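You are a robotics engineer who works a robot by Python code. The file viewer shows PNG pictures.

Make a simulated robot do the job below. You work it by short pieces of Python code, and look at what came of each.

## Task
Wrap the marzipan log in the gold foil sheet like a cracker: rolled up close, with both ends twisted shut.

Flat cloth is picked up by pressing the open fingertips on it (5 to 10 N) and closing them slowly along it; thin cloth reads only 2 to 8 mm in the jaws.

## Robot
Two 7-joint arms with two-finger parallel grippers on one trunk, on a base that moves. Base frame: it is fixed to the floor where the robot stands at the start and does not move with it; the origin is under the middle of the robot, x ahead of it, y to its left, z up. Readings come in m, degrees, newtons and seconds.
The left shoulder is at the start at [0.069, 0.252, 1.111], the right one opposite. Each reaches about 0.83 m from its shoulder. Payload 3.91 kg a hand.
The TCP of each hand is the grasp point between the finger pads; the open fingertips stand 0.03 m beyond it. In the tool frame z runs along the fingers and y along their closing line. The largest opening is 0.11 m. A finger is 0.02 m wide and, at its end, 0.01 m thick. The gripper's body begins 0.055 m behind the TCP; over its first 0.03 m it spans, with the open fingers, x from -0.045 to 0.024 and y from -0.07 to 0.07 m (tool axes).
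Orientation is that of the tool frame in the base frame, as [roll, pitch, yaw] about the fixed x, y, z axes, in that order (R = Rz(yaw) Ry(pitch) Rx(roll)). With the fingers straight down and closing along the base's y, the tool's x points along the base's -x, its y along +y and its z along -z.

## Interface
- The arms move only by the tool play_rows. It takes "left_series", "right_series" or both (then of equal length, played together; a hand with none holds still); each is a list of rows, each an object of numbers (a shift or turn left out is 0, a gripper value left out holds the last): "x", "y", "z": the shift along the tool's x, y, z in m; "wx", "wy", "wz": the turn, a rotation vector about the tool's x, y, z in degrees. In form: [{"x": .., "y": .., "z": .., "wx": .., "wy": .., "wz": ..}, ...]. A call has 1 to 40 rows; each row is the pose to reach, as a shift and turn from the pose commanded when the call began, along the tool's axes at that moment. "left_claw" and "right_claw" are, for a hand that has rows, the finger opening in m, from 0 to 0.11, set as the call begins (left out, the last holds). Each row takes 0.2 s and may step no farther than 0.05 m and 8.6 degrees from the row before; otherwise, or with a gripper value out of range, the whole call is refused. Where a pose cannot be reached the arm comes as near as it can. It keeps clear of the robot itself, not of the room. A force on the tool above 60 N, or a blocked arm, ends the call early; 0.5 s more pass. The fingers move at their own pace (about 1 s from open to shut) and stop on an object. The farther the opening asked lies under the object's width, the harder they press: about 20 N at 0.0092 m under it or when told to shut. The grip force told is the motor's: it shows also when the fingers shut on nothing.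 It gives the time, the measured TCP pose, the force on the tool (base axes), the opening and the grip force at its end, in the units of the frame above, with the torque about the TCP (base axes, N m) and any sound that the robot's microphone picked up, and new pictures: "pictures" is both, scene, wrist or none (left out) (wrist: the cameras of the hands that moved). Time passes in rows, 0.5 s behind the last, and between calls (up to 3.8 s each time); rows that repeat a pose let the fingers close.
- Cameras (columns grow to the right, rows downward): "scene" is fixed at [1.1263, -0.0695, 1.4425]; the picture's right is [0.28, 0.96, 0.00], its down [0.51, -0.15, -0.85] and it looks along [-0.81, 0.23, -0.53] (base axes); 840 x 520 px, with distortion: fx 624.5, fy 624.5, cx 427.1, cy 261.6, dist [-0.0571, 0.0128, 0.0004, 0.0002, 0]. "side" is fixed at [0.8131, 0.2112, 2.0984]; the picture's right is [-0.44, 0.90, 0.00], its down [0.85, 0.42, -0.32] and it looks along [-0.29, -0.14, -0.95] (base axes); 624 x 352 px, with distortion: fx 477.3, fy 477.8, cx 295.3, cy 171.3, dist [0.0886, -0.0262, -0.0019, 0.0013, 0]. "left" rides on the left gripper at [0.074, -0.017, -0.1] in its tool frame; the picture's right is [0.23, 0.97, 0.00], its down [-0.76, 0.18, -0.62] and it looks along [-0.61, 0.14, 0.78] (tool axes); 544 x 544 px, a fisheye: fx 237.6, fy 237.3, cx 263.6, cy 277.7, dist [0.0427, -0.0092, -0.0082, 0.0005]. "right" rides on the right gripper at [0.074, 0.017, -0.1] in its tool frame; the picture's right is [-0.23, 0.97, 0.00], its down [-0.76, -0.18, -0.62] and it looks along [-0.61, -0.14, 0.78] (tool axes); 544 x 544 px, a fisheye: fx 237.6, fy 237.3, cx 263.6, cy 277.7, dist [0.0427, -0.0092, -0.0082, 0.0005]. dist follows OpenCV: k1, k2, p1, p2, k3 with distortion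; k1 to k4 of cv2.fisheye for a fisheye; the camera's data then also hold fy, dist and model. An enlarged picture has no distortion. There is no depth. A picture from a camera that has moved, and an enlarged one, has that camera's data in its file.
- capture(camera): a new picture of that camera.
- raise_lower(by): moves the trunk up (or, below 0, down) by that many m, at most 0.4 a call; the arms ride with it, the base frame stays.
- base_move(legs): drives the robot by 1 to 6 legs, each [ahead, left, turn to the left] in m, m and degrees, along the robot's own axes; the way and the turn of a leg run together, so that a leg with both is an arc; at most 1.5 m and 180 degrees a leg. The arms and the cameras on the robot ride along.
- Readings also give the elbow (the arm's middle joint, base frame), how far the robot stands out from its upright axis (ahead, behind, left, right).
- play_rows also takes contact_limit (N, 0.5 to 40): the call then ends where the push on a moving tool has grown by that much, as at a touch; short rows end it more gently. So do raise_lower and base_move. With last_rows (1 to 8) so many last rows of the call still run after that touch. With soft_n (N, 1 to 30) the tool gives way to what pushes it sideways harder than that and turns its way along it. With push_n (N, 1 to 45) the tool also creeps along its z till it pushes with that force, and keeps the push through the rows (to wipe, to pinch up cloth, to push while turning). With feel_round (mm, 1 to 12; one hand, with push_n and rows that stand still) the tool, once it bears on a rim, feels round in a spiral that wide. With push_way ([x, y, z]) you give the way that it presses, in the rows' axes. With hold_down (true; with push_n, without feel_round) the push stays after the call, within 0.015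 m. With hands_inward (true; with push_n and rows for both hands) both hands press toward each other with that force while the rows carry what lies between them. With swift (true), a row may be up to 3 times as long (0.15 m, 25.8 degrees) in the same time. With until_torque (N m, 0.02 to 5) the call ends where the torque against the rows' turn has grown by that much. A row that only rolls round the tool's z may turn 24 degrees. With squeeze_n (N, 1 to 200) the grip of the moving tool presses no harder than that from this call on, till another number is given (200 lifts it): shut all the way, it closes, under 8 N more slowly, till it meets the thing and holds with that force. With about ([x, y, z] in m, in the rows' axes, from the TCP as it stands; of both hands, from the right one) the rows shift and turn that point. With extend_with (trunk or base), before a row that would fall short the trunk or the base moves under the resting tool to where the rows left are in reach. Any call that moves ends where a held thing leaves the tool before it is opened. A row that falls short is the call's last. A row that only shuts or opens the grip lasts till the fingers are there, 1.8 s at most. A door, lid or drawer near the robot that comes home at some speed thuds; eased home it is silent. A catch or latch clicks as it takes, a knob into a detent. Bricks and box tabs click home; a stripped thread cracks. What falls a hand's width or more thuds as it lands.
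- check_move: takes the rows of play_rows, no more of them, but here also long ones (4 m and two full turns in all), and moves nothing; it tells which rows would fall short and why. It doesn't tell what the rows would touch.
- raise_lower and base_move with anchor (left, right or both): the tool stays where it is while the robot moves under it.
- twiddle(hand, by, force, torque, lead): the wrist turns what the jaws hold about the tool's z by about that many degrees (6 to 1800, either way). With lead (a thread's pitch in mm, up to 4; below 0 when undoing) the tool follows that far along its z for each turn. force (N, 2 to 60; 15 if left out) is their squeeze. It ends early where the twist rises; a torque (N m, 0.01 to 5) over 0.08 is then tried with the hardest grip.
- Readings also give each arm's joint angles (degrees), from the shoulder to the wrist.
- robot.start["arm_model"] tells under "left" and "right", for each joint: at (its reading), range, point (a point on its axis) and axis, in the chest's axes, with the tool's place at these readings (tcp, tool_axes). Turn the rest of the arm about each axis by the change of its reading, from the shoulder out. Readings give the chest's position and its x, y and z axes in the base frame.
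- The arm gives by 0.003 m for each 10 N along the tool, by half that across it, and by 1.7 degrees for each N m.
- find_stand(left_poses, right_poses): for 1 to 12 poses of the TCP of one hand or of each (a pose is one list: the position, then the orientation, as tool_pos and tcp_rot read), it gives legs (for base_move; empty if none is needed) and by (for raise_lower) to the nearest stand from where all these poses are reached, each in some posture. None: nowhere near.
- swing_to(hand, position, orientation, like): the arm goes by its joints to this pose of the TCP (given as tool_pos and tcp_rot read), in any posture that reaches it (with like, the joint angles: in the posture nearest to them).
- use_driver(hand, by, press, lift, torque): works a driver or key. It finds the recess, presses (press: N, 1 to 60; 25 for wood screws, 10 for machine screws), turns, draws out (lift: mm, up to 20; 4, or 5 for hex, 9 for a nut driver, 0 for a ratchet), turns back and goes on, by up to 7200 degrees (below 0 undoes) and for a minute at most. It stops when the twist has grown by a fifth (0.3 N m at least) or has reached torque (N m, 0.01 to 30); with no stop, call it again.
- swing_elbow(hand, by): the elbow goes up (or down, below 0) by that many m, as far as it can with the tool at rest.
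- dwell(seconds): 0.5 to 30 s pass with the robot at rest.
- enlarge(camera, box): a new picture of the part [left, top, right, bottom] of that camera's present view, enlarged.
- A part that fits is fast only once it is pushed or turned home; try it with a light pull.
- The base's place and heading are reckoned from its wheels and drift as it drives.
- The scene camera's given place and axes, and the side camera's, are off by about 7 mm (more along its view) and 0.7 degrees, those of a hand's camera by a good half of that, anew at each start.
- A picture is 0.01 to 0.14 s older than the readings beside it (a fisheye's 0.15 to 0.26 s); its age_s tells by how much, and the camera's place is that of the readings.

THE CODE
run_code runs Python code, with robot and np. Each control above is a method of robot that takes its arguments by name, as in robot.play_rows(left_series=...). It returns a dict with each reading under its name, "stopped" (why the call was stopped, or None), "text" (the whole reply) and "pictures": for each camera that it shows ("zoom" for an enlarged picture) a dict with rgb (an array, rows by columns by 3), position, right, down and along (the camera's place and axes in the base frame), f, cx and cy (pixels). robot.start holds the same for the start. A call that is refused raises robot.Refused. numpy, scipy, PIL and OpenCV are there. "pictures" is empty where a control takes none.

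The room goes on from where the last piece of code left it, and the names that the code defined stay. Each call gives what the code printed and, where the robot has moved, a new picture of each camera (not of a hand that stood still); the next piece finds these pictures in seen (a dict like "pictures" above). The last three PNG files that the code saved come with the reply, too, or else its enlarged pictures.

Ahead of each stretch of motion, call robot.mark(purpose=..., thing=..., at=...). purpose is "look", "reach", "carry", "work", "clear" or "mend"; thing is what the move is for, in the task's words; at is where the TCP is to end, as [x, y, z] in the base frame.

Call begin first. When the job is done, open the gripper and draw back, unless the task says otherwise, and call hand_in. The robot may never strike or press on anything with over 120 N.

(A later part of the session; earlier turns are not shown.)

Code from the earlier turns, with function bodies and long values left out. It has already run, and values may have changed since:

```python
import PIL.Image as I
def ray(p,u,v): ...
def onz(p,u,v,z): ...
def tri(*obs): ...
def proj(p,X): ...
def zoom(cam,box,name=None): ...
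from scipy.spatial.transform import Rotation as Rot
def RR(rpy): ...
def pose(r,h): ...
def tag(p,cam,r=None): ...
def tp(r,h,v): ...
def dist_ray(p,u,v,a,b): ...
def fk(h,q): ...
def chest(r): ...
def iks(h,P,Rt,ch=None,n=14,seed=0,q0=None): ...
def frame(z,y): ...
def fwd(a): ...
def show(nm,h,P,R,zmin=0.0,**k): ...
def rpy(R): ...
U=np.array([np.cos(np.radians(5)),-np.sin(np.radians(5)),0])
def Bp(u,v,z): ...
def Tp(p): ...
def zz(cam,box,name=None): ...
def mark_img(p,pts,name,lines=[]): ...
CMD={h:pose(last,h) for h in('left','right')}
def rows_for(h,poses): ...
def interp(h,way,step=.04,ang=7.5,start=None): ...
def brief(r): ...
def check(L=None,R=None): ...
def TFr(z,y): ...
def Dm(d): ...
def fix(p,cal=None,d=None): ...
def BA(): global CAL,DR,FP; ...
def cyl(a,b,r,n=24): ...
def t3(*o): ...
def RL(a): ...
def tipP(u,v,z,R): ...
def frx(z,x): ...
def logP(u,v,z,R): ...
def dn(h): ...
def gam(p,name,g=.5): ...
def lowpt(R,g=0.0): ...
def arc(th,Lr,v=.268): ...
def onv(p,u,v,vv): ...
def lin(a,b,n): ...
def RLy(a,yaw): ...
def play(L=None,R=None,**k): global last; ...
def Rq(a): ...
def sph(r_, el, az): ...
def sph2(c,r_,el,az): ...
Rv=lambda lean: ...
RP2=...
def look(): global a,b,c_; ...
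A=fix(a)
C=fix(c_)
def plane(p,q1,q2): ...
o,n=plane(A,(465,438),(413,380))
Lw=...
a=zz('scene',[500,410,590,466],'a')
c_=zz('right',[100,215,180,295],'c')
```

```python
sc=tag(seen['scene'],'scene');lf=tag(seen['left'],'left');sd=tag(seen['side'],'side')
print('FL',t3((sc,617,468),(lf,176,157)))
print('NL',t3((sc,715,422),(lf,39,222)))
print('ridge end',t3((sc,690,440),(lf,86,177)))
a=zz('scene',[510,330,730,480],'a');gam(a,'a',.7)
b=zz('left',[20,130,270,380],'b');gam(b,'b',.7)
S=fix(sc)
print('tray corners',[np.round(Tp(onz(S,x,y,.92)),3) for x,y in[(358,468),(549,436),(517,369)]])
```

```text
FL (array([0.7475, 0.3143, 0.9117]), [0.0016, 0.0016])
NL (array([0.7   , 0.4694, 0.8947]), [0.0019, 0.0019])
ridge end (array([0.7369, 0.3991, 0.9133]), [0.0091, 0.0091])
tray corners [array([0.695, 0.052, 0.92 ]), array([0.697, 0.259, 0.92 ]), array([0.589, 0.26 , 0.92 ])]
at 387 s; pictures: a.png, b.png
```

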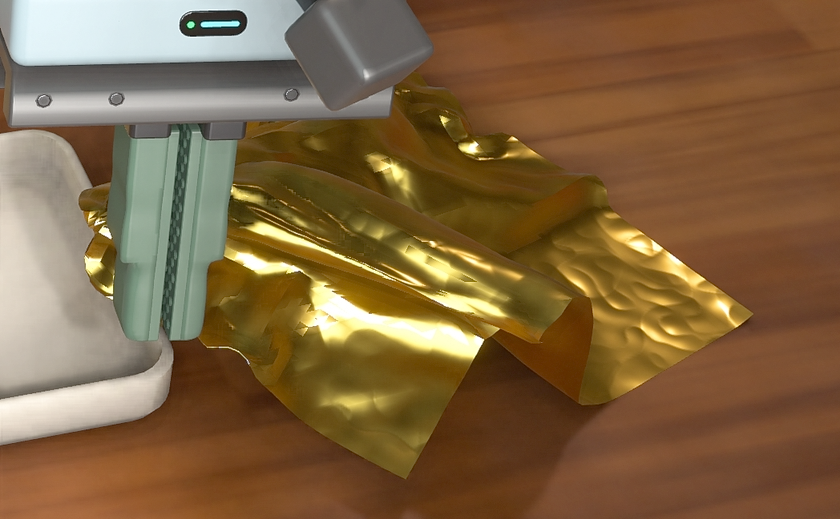

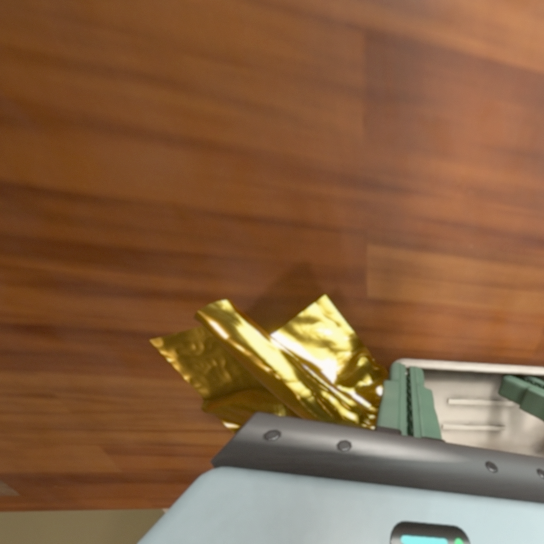

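```python
def Rz(a): return Rot.from_rotvec([0,0,np.radians(a)]).as_matrix()
RQ=Rz(-45)@RP2
Lw=interp('left',[tipP(.70,.27,.975,RP2)+(.015,),tipP(.66,.315,.985,Rz(-18)@RP2)+(.025,),tipP(.60,.335,.965,Rz(-38)@RP2)+(.025,),tipP(.585,.335,.935,RQ)+(.015,)])
Rw=[CMD['right']]*3+interp('right',[tipP(.688,.1315,.9025,Rq(20)),tipP(.731,.1325,.9025,Rq(20))+(.009,),tipP(.728,.131,.915,Rq(20))+(.007,),tipP(.72,.125,.96,Rq(20))+(.025,),tipP(.68,.15,1.02,Rq(20))])
print(len(Lw),len(Rw))
print(robot.check_move(left_series=rows_for('left',Lw))['text'][:400])
```

```text
12 15
every row is in reach
at 387 s; pictures: scene, side
```

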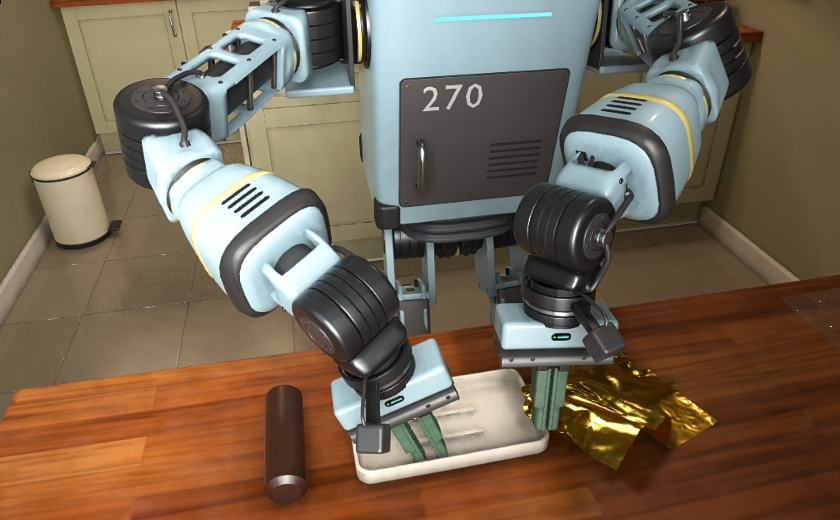

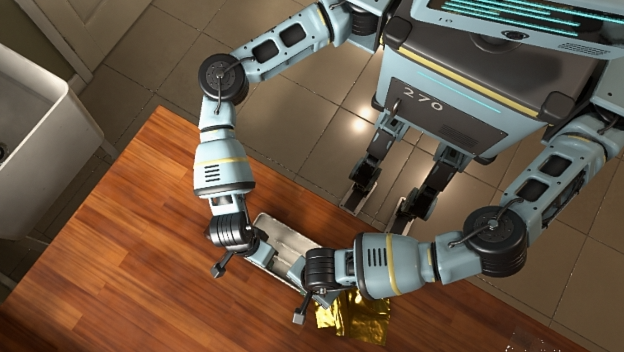

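```python
robot.mark(purpose='carry',thing='gold foil sheet, to the clear table',at=list(map(float,Lw[-1][0])))
r=play(L=Lw,R=Rw)
a=zz('scene',[520,290,780,470],'a');gam(a,'a',.7)
S=fix(tag(seen['scene'],'scene'))
```

```text
t 391.3 stopped None
left uvz [0.5811 0.3361 0.9636] z [ 0.08 -0.16 -0.98] y [-0.8  -0.6   0.04] F [-0.5  0.1 -0.7] M [0.04 0.   0.01] gap 0.0019 20.2 q [112.7, 14.7, -120.8, 97.9, 95.1, -51.3, -152.9]
right uvz [0.6806 0.142  1.0482] z [-0.    0.34 -0.94] y [-0.   -0.94 -0.34] F [-0.6 -0.2 -0.5] M [ 0.   -0.03 -0.03] gap 0.0139 0.0 q [104.0, 37.3, -97.1, 81.7, -72.3, 71.3, 41.2]
  > left joints allow a turn about the tool's z of: [20.0, -340.0]
  > right joints allow a turn about the tool's z of: [150.0, -210.0]
at 392 s; pictures: scene, right, left, side, a.png
```

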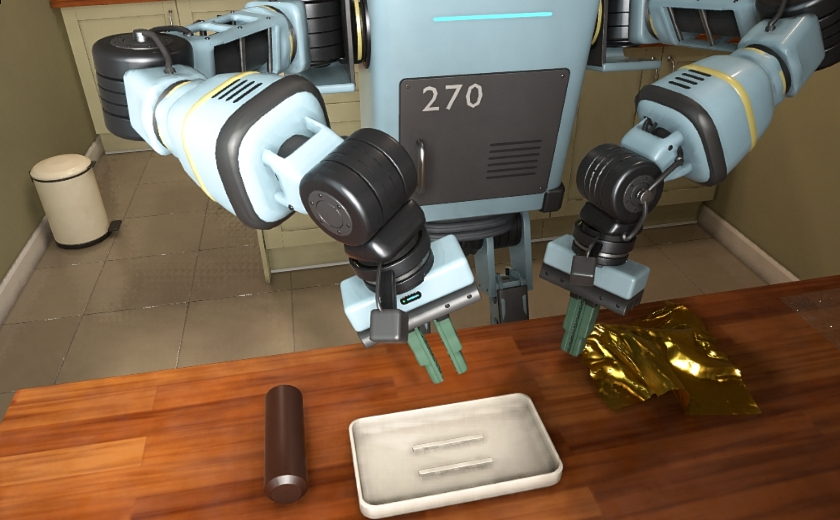

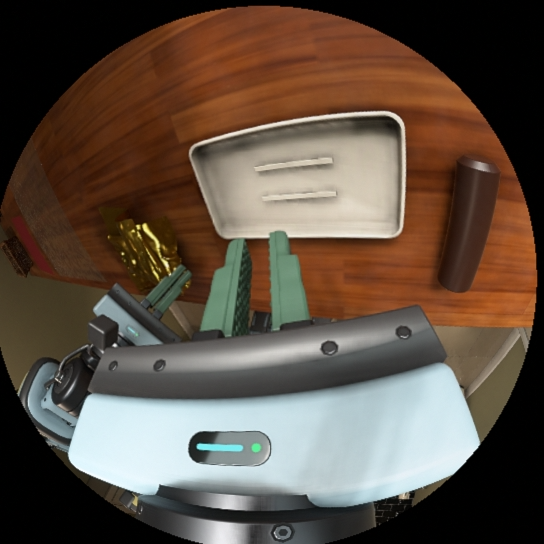

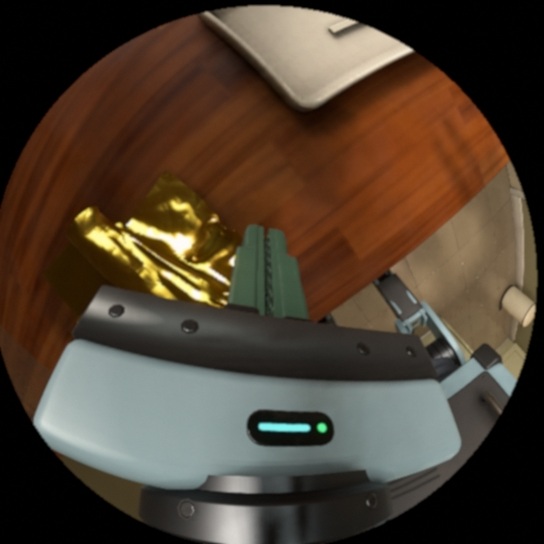

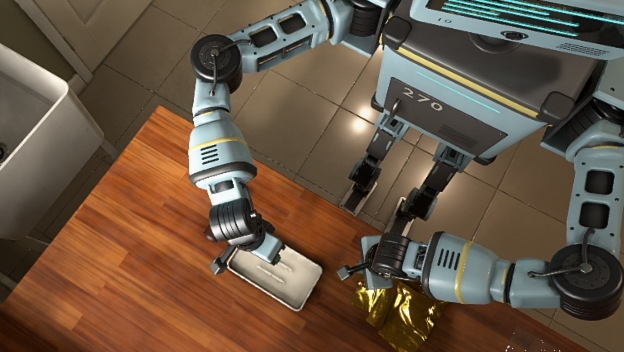

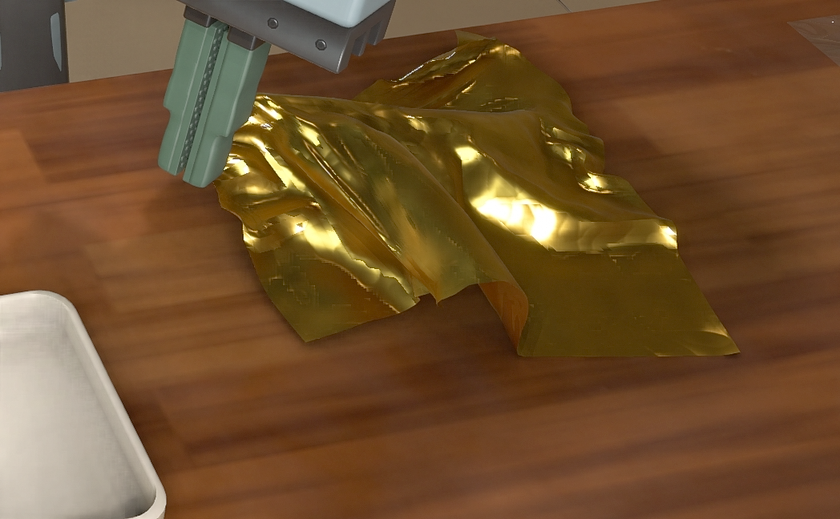

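```python
print('tray',[np.round(Tp(onz(S,x,y,.92)),3) for x,y in[(349,421),(366,505),(564,466),(527,392)]])
A=fix(a)
for nm,q in dict(B=(305,343),r1=(420,303),r2=(518,355),C=(740,352),D=(495,38)).items(): print(nm,Tp(onz(A,*q,.902)))
def RD(pit,yaw=0,tilt=0):  # fingers pitched forward-down, jaws along v, camera ahead; tilt>0 leans in from the right
    return Rz(yaw)@Rot.from_rotvec(U*np.radians(tilt)).as_matrix()@TFr(fwd(pit),[0,-1,0])
p,Rm=CMD['left']
r=play(L=interp('left',[tipP(.585,.335,.915,RQ)+(.01,)]))
Lw=[CMD['left']]*2+interp('left',[tipP(.578,.325,.95,RQ)+(.02,),tipP(.59,.38,1.02,RD(75,-30,-5)),tipP(.66,.50,1.02,RD(70,-5,-8))])
Rw=[CMD['right']]*6+interp('right',[tipP(.66,.27,1.02,RD(72,10,14))],step=.025)
robot.mark(purpose='reach',thing='far corners of the gold foil sheet',at=list(map(float,Lw[-1][0])))
r=play(L=Lw,R=Rw,left_claw=.022,right_claw=.014)
a=zz('scene',[520,290,780,470],'a');gam(a,'a',.7)
```

```text
tray [array([0.628, 0.05 , 0.92 ]), array([0.74 , 0.054, 0.92 ]), array([0.739, 0.259, 0.92 ]), array([0.629, 0.259, 0.92 ])]
B [0.6637 0.3529 0.902 ]
r1 [0.6533 0.4108 0.902 ]
r2 [0.6888 0.4348 0.902 ]
C [0.7072 0.5243 0.902 ]
D [0.4906 0.5445 0.902 ]
t 392.7 stopped None
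left uvz [0.5809 0.3392 0.9419] z [ 0.08 -0.16 -0.98] y [-0.8  -0.6   0.04] F [-0.1 -0.1  0.8] M [-0.01 -0.01  0.03] gap 0.0019 19.5 q [110.5, 14.3, -121.7, 97.0, 92.8, -50.0, -152.2]
right uvz [0.6809 0.1419 1.0486] z [ 0.    0.34 -0.94] y [-0.   -0.94 -0.34] F [ 0.9  0.3 -0.7] M [-0.03 -0.02  0.  ] gap 0.0139 0.1 q [104.1, 37.3, -97.0, 81.8, -72.4, 71.3, 41.3]
  > left joints allow a turn about the tool's z of: [20.0, -330.0]
t 396.4 stopped None
left uvz [0.6487 0.5039 1.048 ] z [ 0.32 -0.16 -0.93] y [-0.09 -0.99  0.14] F [-1.2 -0.2 -0.3] M [0.02 0.05 0.  ] gap 0.022 0.0 q [124.8, 40.4, -124.0, 106.9, 87.7, -50.6, -117.4]
right uvz [0.6537 0.264  1.0464] z [ 0.26  0.28 -0.92] y [ 0.17 -0.96 -0.24] F [ 0.1  0.4 -0.3] M [ 0.04 -0.01  0.01] gap 0.0139 0.0 q [107.3, 27.3, -101.2, 97.1, -95.6, 60.2, 64.7]
  > left joints allow a turn about the tool's z of: [50.0, -290.0]
  > right joints allow a turn about the tool's z of: [110.0, -230.0]
at 396 s; pictures: scene, right, left, side, a.png
```

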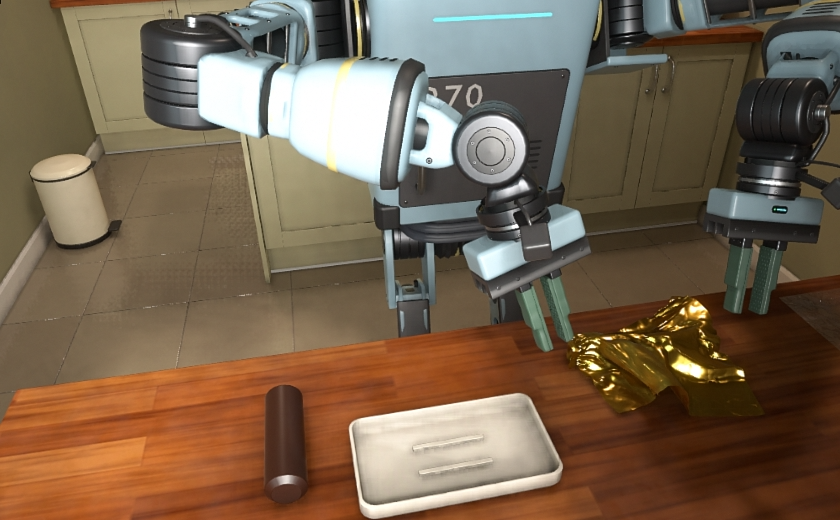

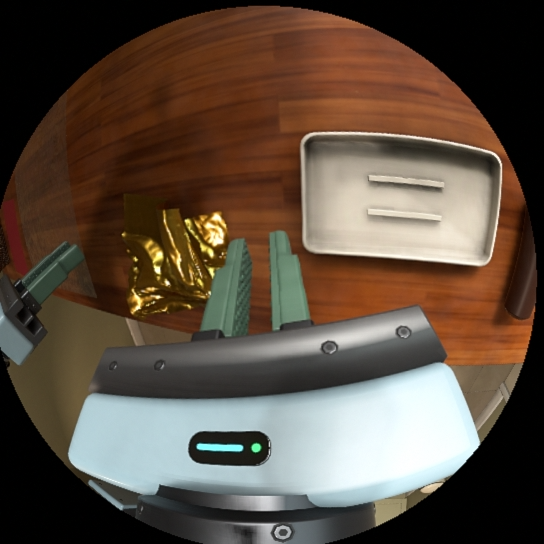

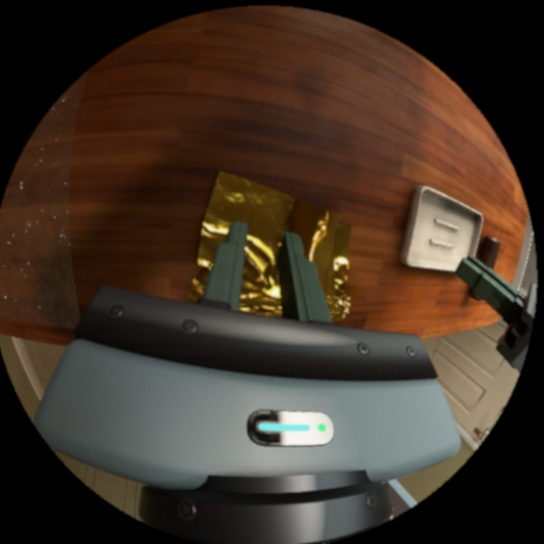

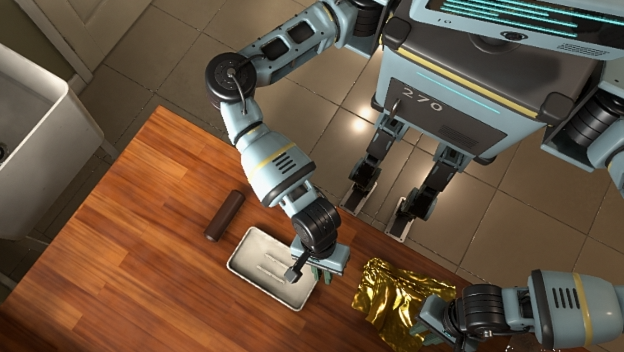

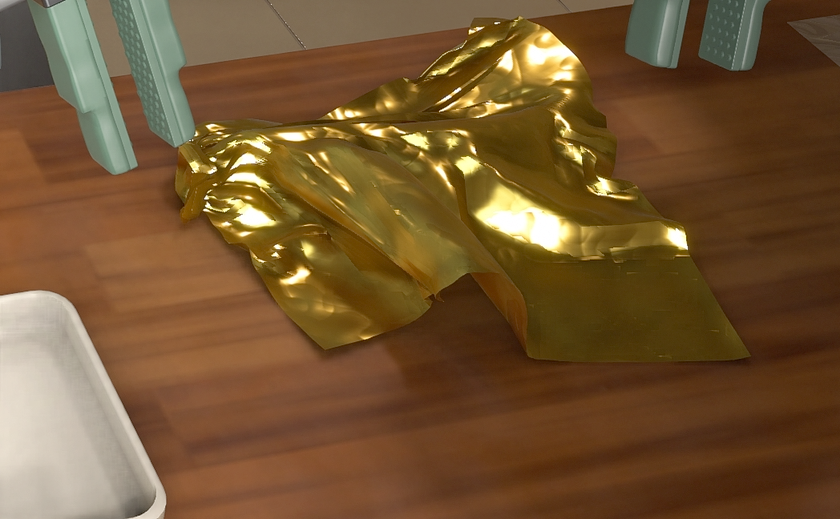

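```python
b=zz('right',[100,170,260,330],'b');gam(b,'b',.6)
c_=zz('side',[335,245,495,352],'c');gam(c_,'c',.7)
d_=zz('scene',[555,315,645,385],'d');gam(d_,'d',.7)
A=fix(a)
for nm,q in dict(B=(325,349),B2=(430,310),r2=(527,357),C=(750,356),C2=(690,256),D=(473,18)).items(): print(nm,Tp(onz(A,*q,.902)))
```

```text
B [0.6686 0.3593 0.902 ]
B2 [0.6579 0.4128 0.902 ]
r2 [0.6906 0.4378 0.902 ]
C [0.71   0.5269 0.902 ]
C2 [0.6532 0.5402 0.902 ]
D [0.4723 0.5429 0.902 ]
at 396 s; pictures: b.png, c.png, d.png
```

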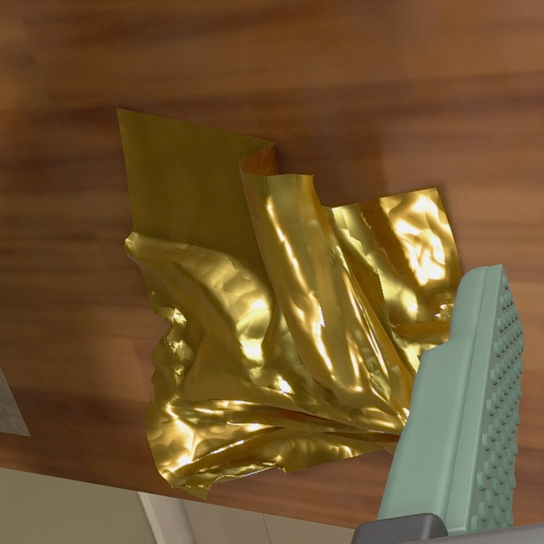

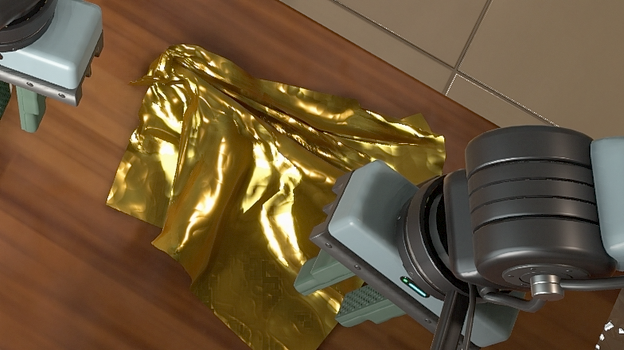

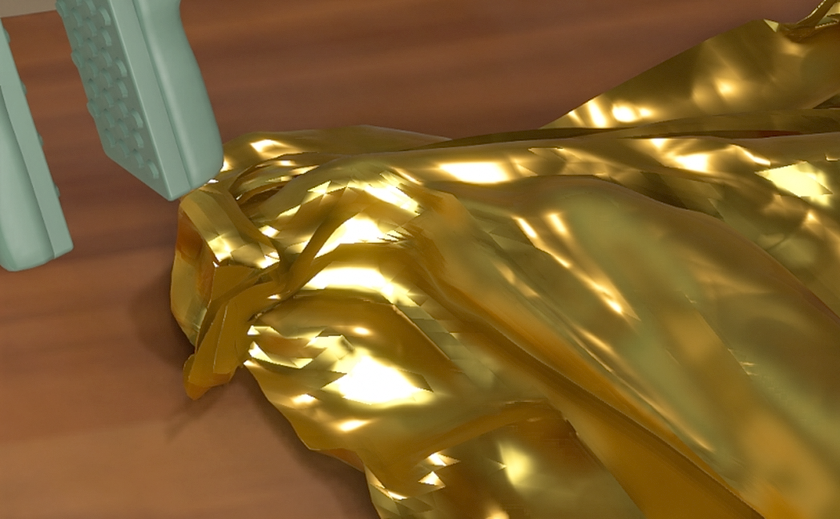

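```python
RR1=RD(86,0,27);RL1=RD(82,0,-27)
def edgeP(u,v,z,Rm,side,gap=0.):  # pose with the outer fingertip edge (side=+1: tool +y) at u,v,z
    p,_=tipP(u,v,z,Rm);return (p-side*(.01+gap/2)*Rm[:,1],Rm)
Rw=interp('right',[edgeP(.652,.36,.965,RR1,1),edgeP(.650,.377,.92,RR1,1)+(.025,),edgeP(.650,.378,.8965,RR1,1)+(.008,)])
Lw=interp('left',[edgeP(.678,.512,.965,RL1,-1),edgeP(.682,.508,.92,RL1,-1)+(.025,),edgeP(.682,.508,.8965,RL1,-1)+(.008,)])
n=max(len(Lw),len(Rw));Lw=[CMD['left']]*(n-len(Lw))+Lw;Rw=[CMD['right']]*(n-len(Rw))+Rw
R2=interp('right',[edgeP(.715,.322,.8965,RR1,1)+(.012,)],start=Rw[-1]);L2=lin(Lw[-1],edgeP(.715,.548,.8965,RL1,-1),len(R2))
print(n,len(R2),len(L2),robot.check_move(left_series=rows_for('left',Lw+L2),right_series=rows_for('right',Rw+R2))['text'][:500])
```

```text
8 8 8 every row is in reach
at 396 s; pictures: scene, side
```

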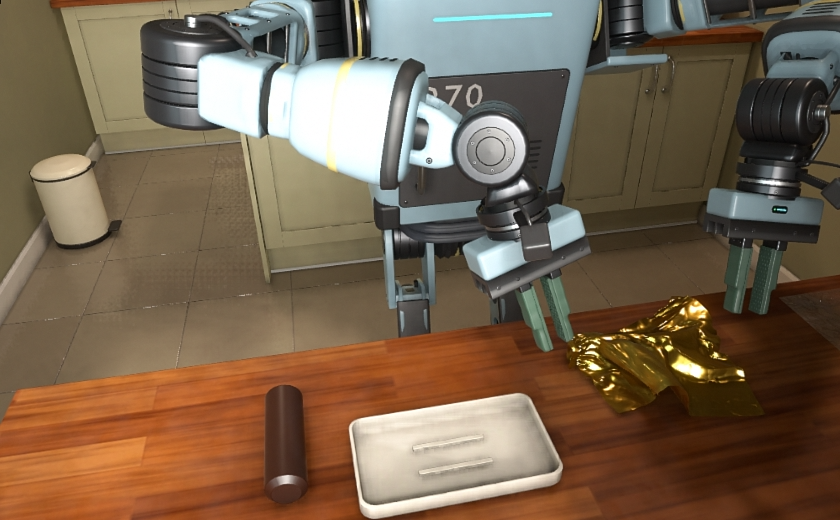

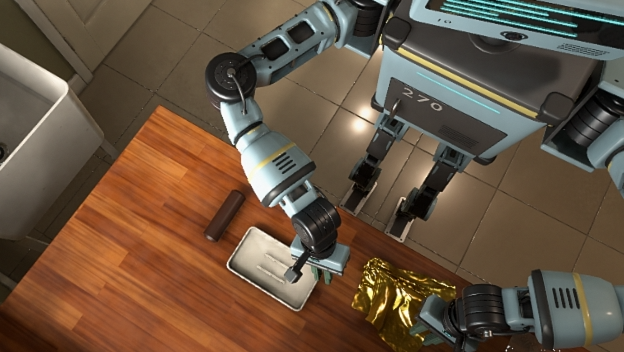

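```python
robot.mark(purpose='work',thing='gold foil sheet, smoothing it',at=list(map(float,L2[-1][0])))
r=play(L=Lw,R=Rw,left_claw=0.,right_claw=0.)
def sc(box=(540,290,820,490),g=.7):
    global a
    a=zz('scene',list(box),'a');gam(a,'a',g)
sc()
```

```text
t 398.3 stopped None
left uvz [0.6768 0.5114 0.9327] z [ 0.15 -0.45 -0.88] y [ 0.   -0.89  0.46] F [-0.4  2.7 12.4] M [-0.01  0.05 -0.02] gap 0.0002 15.7 q [101.1, 41.4, -114.4, 84.8, 112.3, -41.8, -147.4]
right uvz [0.6496 0.3733 0.9316] z [ 0.07  0.45 -0.89] y [-0.   -0.89 -0.45] F [ 0.9 -0.8  7.2] M [-0.02 -0.02 -0.01] gap 0.0 15.6 q [91.2, 10.8, -99.4, 74.1, -87.7, 50.4, 61.9]
  > left joints allow a turn about the tool's z of: [20.0, -340.0]
  > right joints allow a turn about the tool's z of: [110.0, -230.0]
at 398 s; pictures: scene, right, left, side, a.png
```

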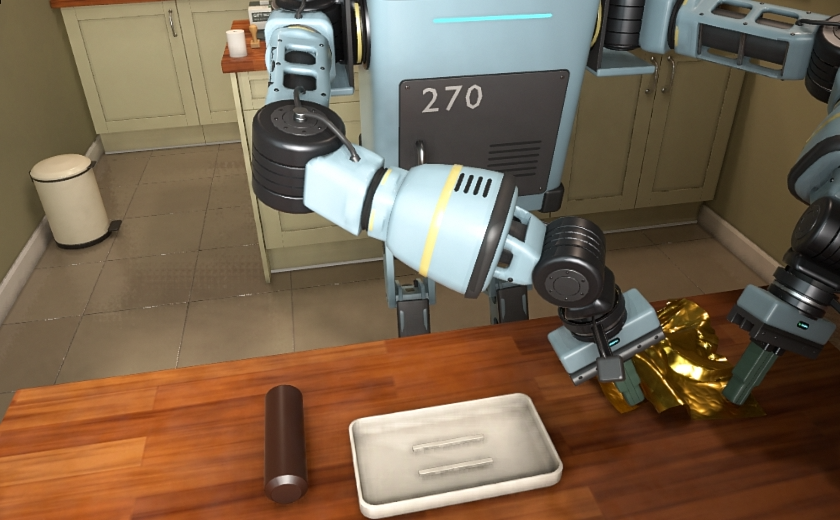

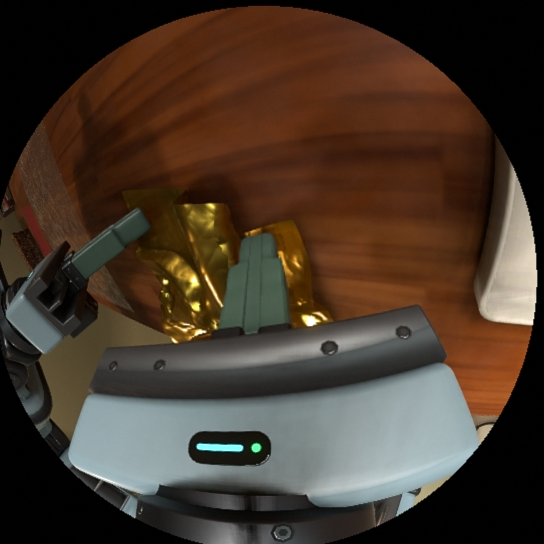

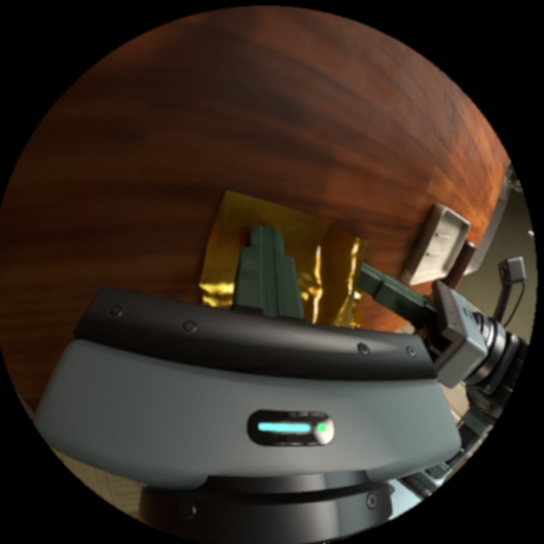

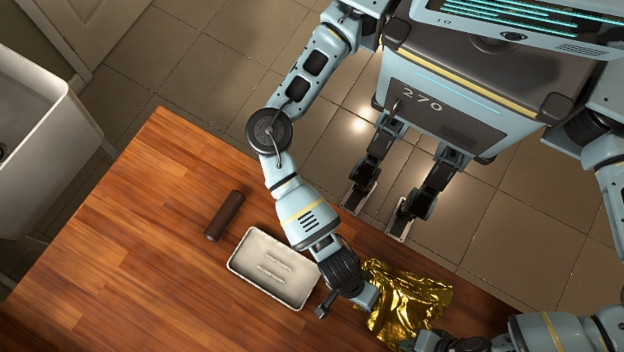

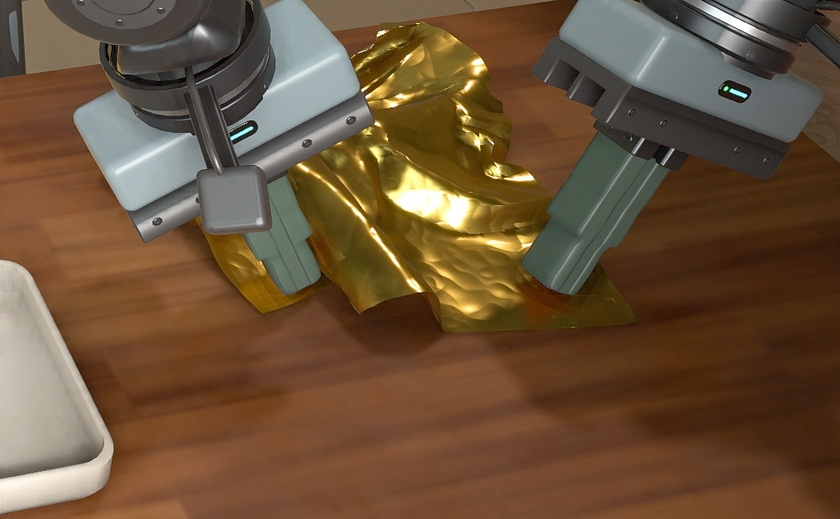

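```python
R2=interp('right',[edgeP(.650,.377,.8945,RR1,1),edgeP(.715,.322,.8945,RR1,1)+(.011,)]);L2=lin(CMD['left'],edgeP(.715,.548,.8965,RL1,-1),len(R2))
r=play(L=L2,R=R2)
sc()
```

```text
t 400.6 stopped None
left uvz [0.7088 0.5489 0.9325] z [ 0.14 -0.46 -0.88] y [-0.   -0.89  0.46] F [-1.7 -2.5 10.1] M [-0.17  0.09  0.02] gap 0.0002 15.7 q [97.9, 40.8, -110.3, 73.5, 118.8, -47.6, -159.4]
right uvz [0.7119 0.3213 0.9319] z [ 0.07  0.46 -0.89] y [-0.   -0.89 -0.46] F [-2.5  2.9 12.3] M [0.21 0.17 0.  ] gap 0.0 15.5 q [89.0, 11.4, -94.2, 59.2, -79.7, 55.3, 43.0]
  > left joints allow a turn about the tool's z of: [10.0, -350.0]
  > right joints allow a turn about the tool's z of: [130.0, -210.0]
at 401 s; pictures: scene, right, left, side, a.png
```

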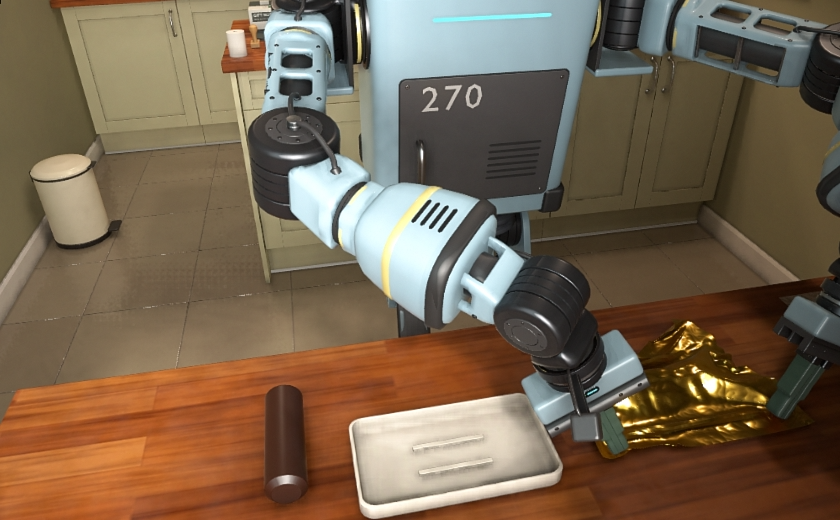

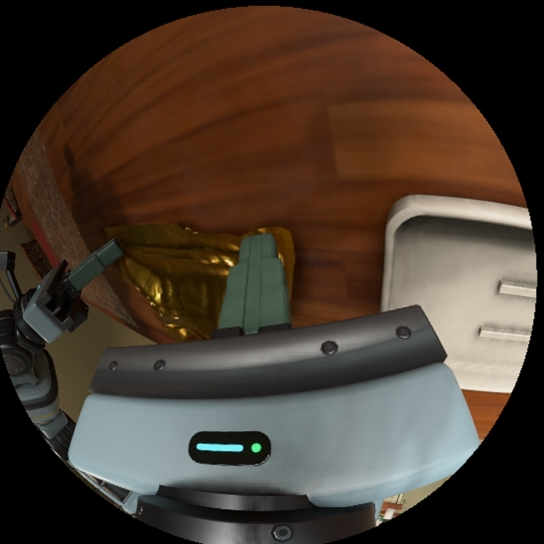

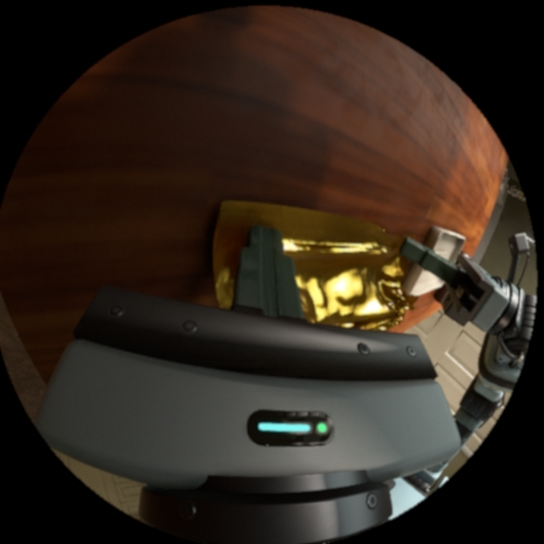

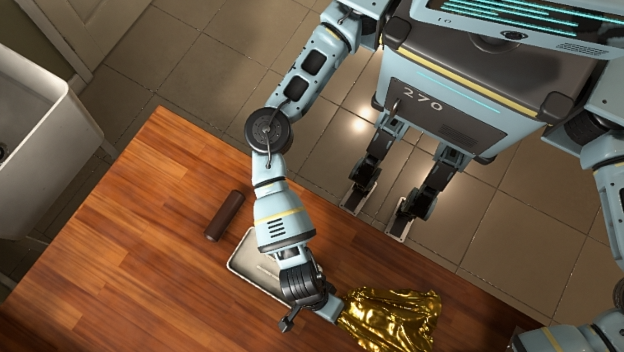

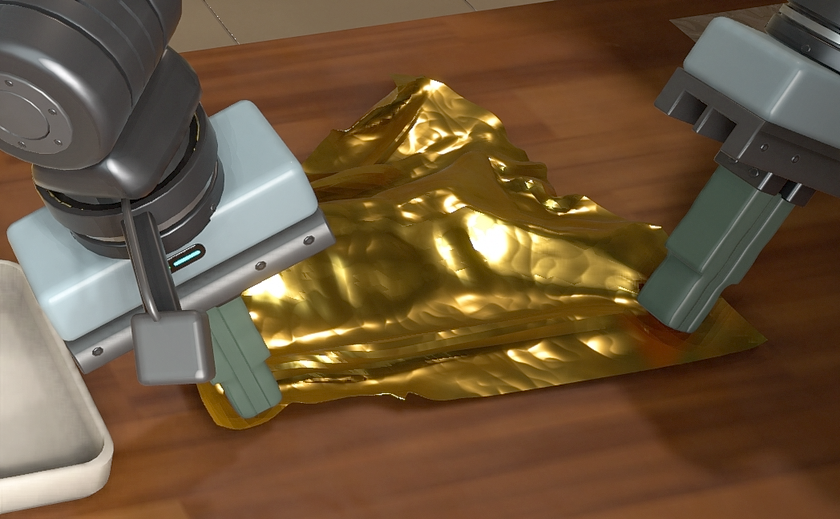

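```python
c_=zz('side',[320,262,480,352],'c');gam(c_,'c',.7)
b=zz('left',[270,170,450,350],'b');gam(b,'b',.6)
C=fix(c_)
def grid(p,name,z=.902,g=.7,us=np.arange(.45,.81,.05),vs=np.arange(.25,.66,.05)):
    import cv2
    im=(255*(p['rgb']/255.)**g).astype(np.uint8).copy();P=fix(p)
    for u in us:
        for v in vs:
            x,y=np.array(proj(P,Bp(u,v,z))).ravel()
            if 0<=x<im.shape[1] and 0<=y<im.shape[0]:
                cv2.circle(im,(int(x),int(y)),2,(0,255,255),-1);cv2.putText(im,'%d,%d'%(round(u*100),round(v*100)),(int(x)+3,int(y)-2),0,.33,(0,255,255),1)
    I.fromarray(im).save(name+'.png')
grid(c_,'d')
```

```text
at 401 s; pictures: c.png, b.png, d.png
```

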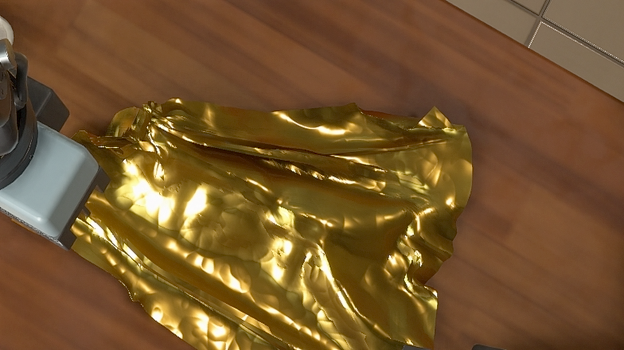

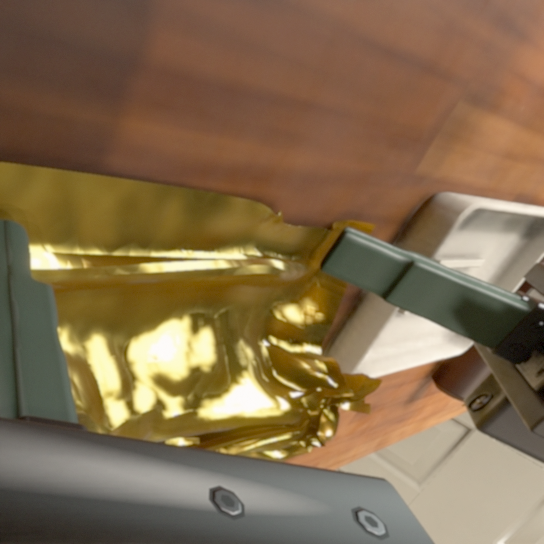

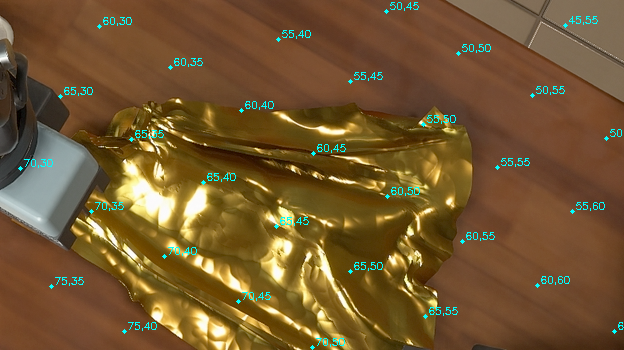

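```python
def cP(u,v,z,Rm,x=0.,y=0.):
    p,_=tipP(u,v,z,Rm);return (p-x*Rm[:,0]-y*Rm[:,1],Rm)
RR2=RD(76,0,27);RL2=RD(70,0,-22)
R2=interp('right',[cP(.760,.320,.8945,RR2,-.007,.01)+(.012,)]);L2=lin(CMD['left'],cP(.760,.552,.8965,RL2,-.01,-.01),len(R2))
RL3=RD(65,0,0)
L3=interp('left',[cP(.755,.548,.93,RL2,-.01,-.01)+(.018,),cP(.71,.49,.975,RD(67,0,-12),-.01,0),cP(.655,.40,.965,RL3,-.01,0)],start=L2[-1])
print(len(R2),len(L3),robot.check_move(left_series=rows_for('left',L2+L3),right_series=rows_for('right',R2+[R2[-1]]*len(L3)))['text'][:500])
robot.mark(purpose='work',thing='gold foil sheet, smoothing it',at=list(map(float,L3[-1][0])))
r=play(L=L2+L3,R=R2)
b=zz('left',[190,150,370,330],'b');grid(b,'b',g=.6,z=.905,us=np.arange(.6,.8,.02),vs=np.arange(.3,.5,.02))
c_=zz('right',[170,210,350,390],'c');gam(c_,'c',.6)
```

```text
4 8 every row is in reach
t 404.3 stopped None
left uvz [0.6508 0.3993 0.9949] z [ 0.42  0.   -0.91] y [ 0. -1. -0.] F [ 0.2 -0.3  0.8] M [ 0.04  0.03 -0.02] gap 0.0002 15.2 q [118.4, 18.3, -124.5, 101.5, 72.0, -56.1, -88.8]
right uvz [0.7583 0.3171 0.9326] z [ 0.24  0.44 -0.86] y [-0.   -0.89 -0.46] F [-1.4 -0.  10.2] M [ 0.03  0.04 -0.02] gap 0.0 16.0 q [89.3, 9.0, -95.2, 53.1, -85.1, 48.1, 43.9]
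  > left joints allow a turn about the tool's z of: [90.0, -330.0]
  > right joints allow a turn about the tool's z of: [130.0, -210.0]
at 404 s; pictures: scene, right, left, side, b.png, c.png
```

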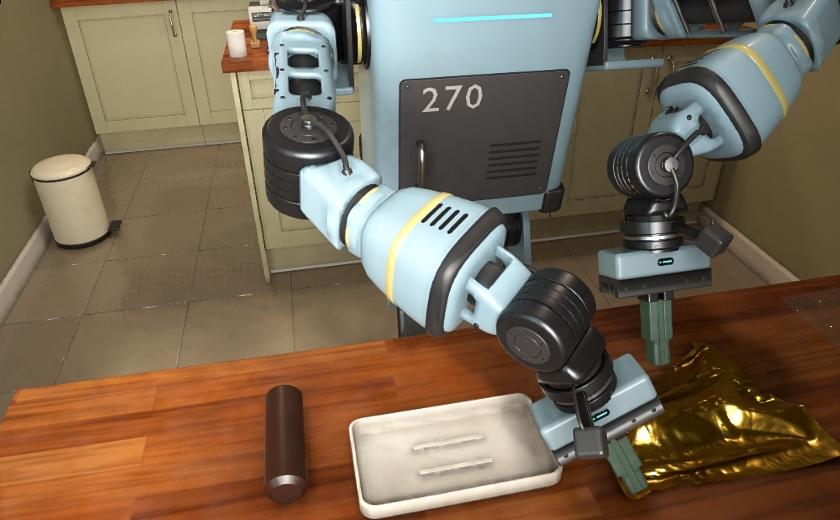

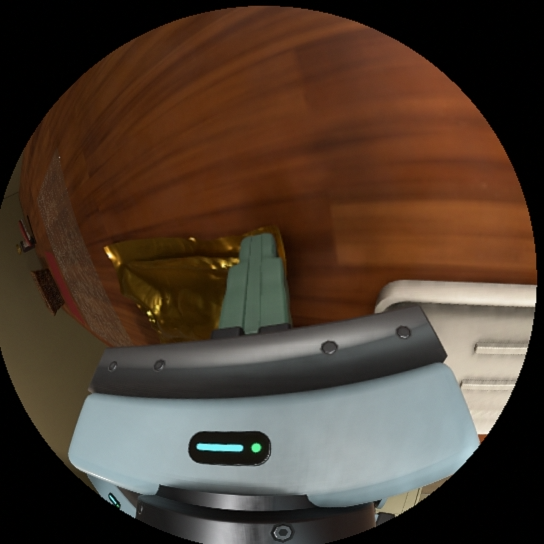

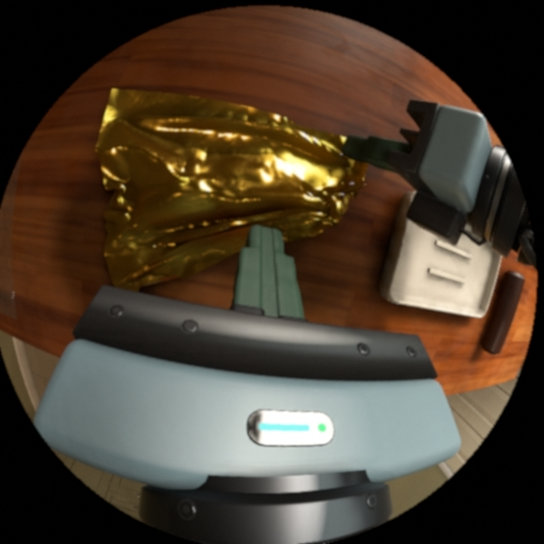

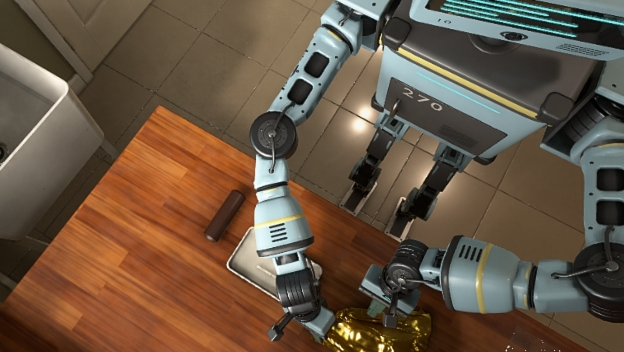

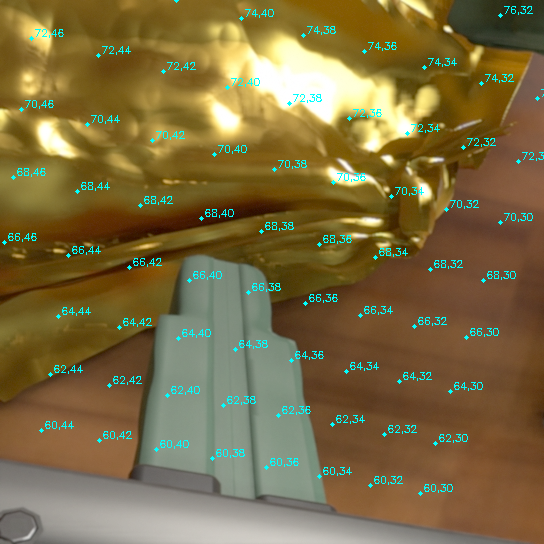

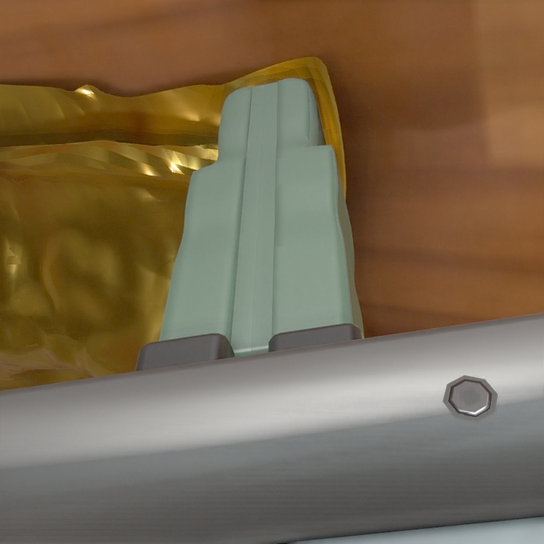

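```python
RL4=RD(68,18,0)
Lw=interp('left',[cP(.668,.371,.925,RL4,-.01,0)+(.02,),cP(.668,.370,.896,RL4,-.01,0)+(.008,),cP(.668,.370,.896,RL4,-.01,0),cP(.535,.378,.896,RD(68,0,0),-.01,0)+(.013,)])
r=play(L=Lw,R=[cP(.760,.320,.893,RR2,-.007,.01)])
b=zz('left',[150,30,420,300],'b');gam(b,'b',.6)
sc((560,310,840,520))
```

```text
t 408.6 stopped None
left uvz [0.5379 0.3758 0.9311] z [ 0.4  -0.   -0.92] y [ 0.01 -1.    0.  ] F [10.5 -0.2 15.9] M [-0.12 -0.85 -0.03] gap 0.0002 16.2 q [113.7, 13.2, -128.4, 117.1, 57.6, -61.0, -63.2]
right uvz [0.7586 0.317  0.9325] z [ 0.24  0.45 -0.86] y [-0.   -0.89 -0.46] F [-2.8 -0.9 15.4] M [0.11 0.09 0.05] gap 0.0 15.3 q [89.2, 8.9, -95.0, 52.9, -84.9, 48.1, 43.6]
  > left joints allow a turn about the tool's z of: [120.0, -320.0]
  > right joints allow a turn about the tool's z of: [130.0, -210.0]
at 409 s; pictures: scene, left, side, b.png, a.png
```

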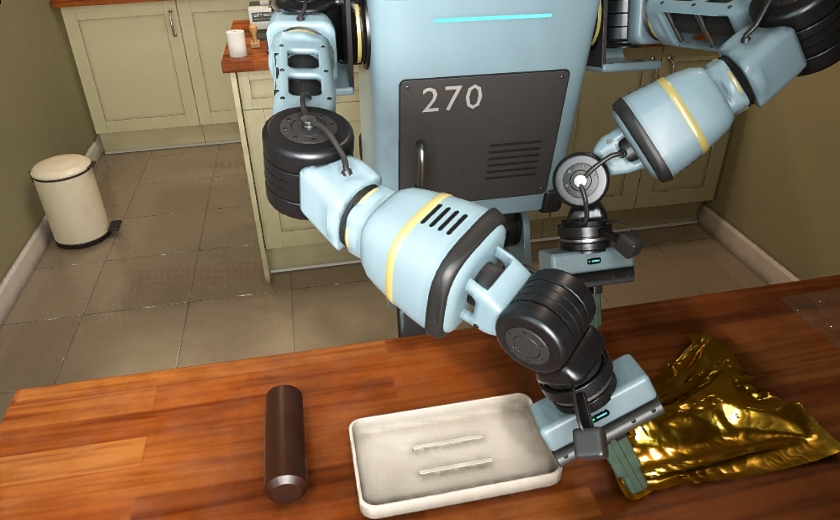

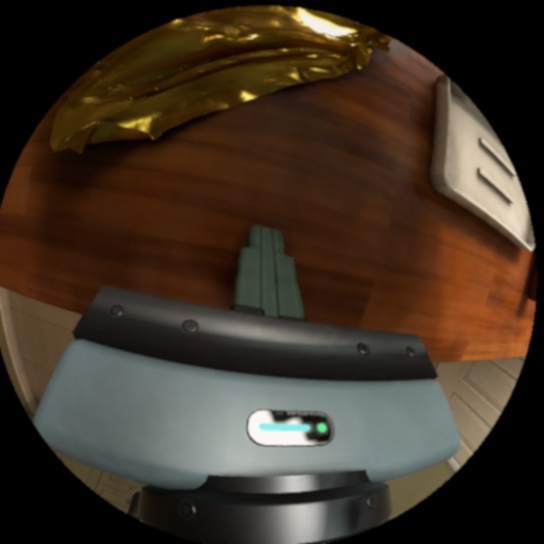

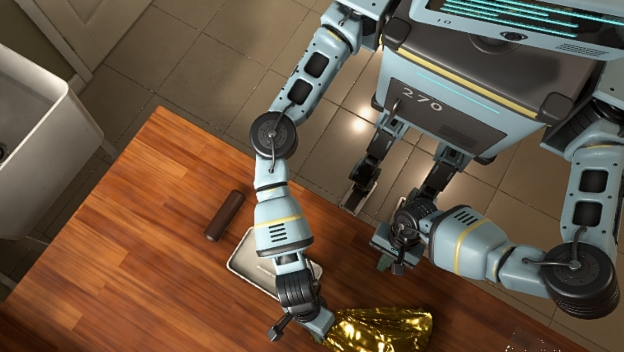

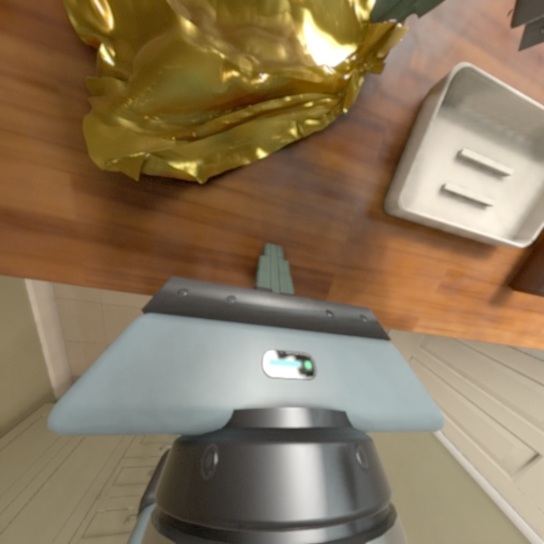

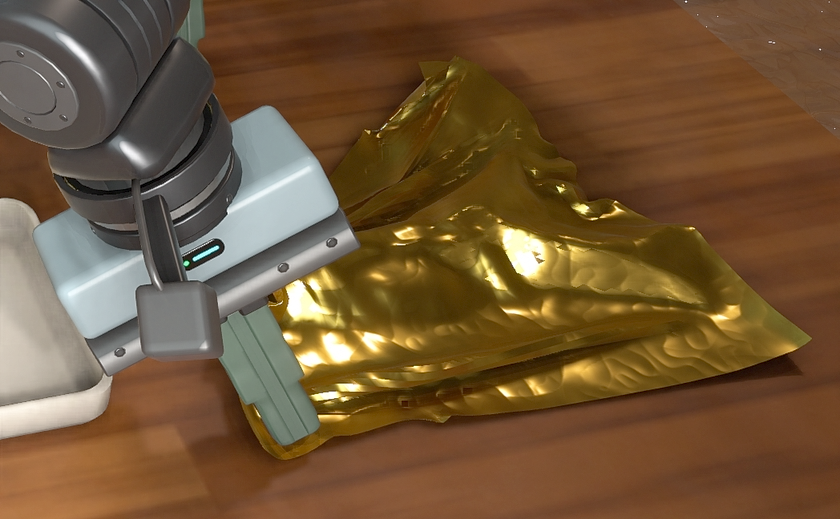

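```python
b=zz('left',[235,25,395,125],'b');gam(b,'b',.55)
c_=zz('side',[325,285,444,352],'c');gam(c_,'c',.7)
d_=zz('left',[50,60,270,170],'d');gam(d_,'d',.55)
```

```text
at 409 s; pictures: b.png, c.png, d.png
```

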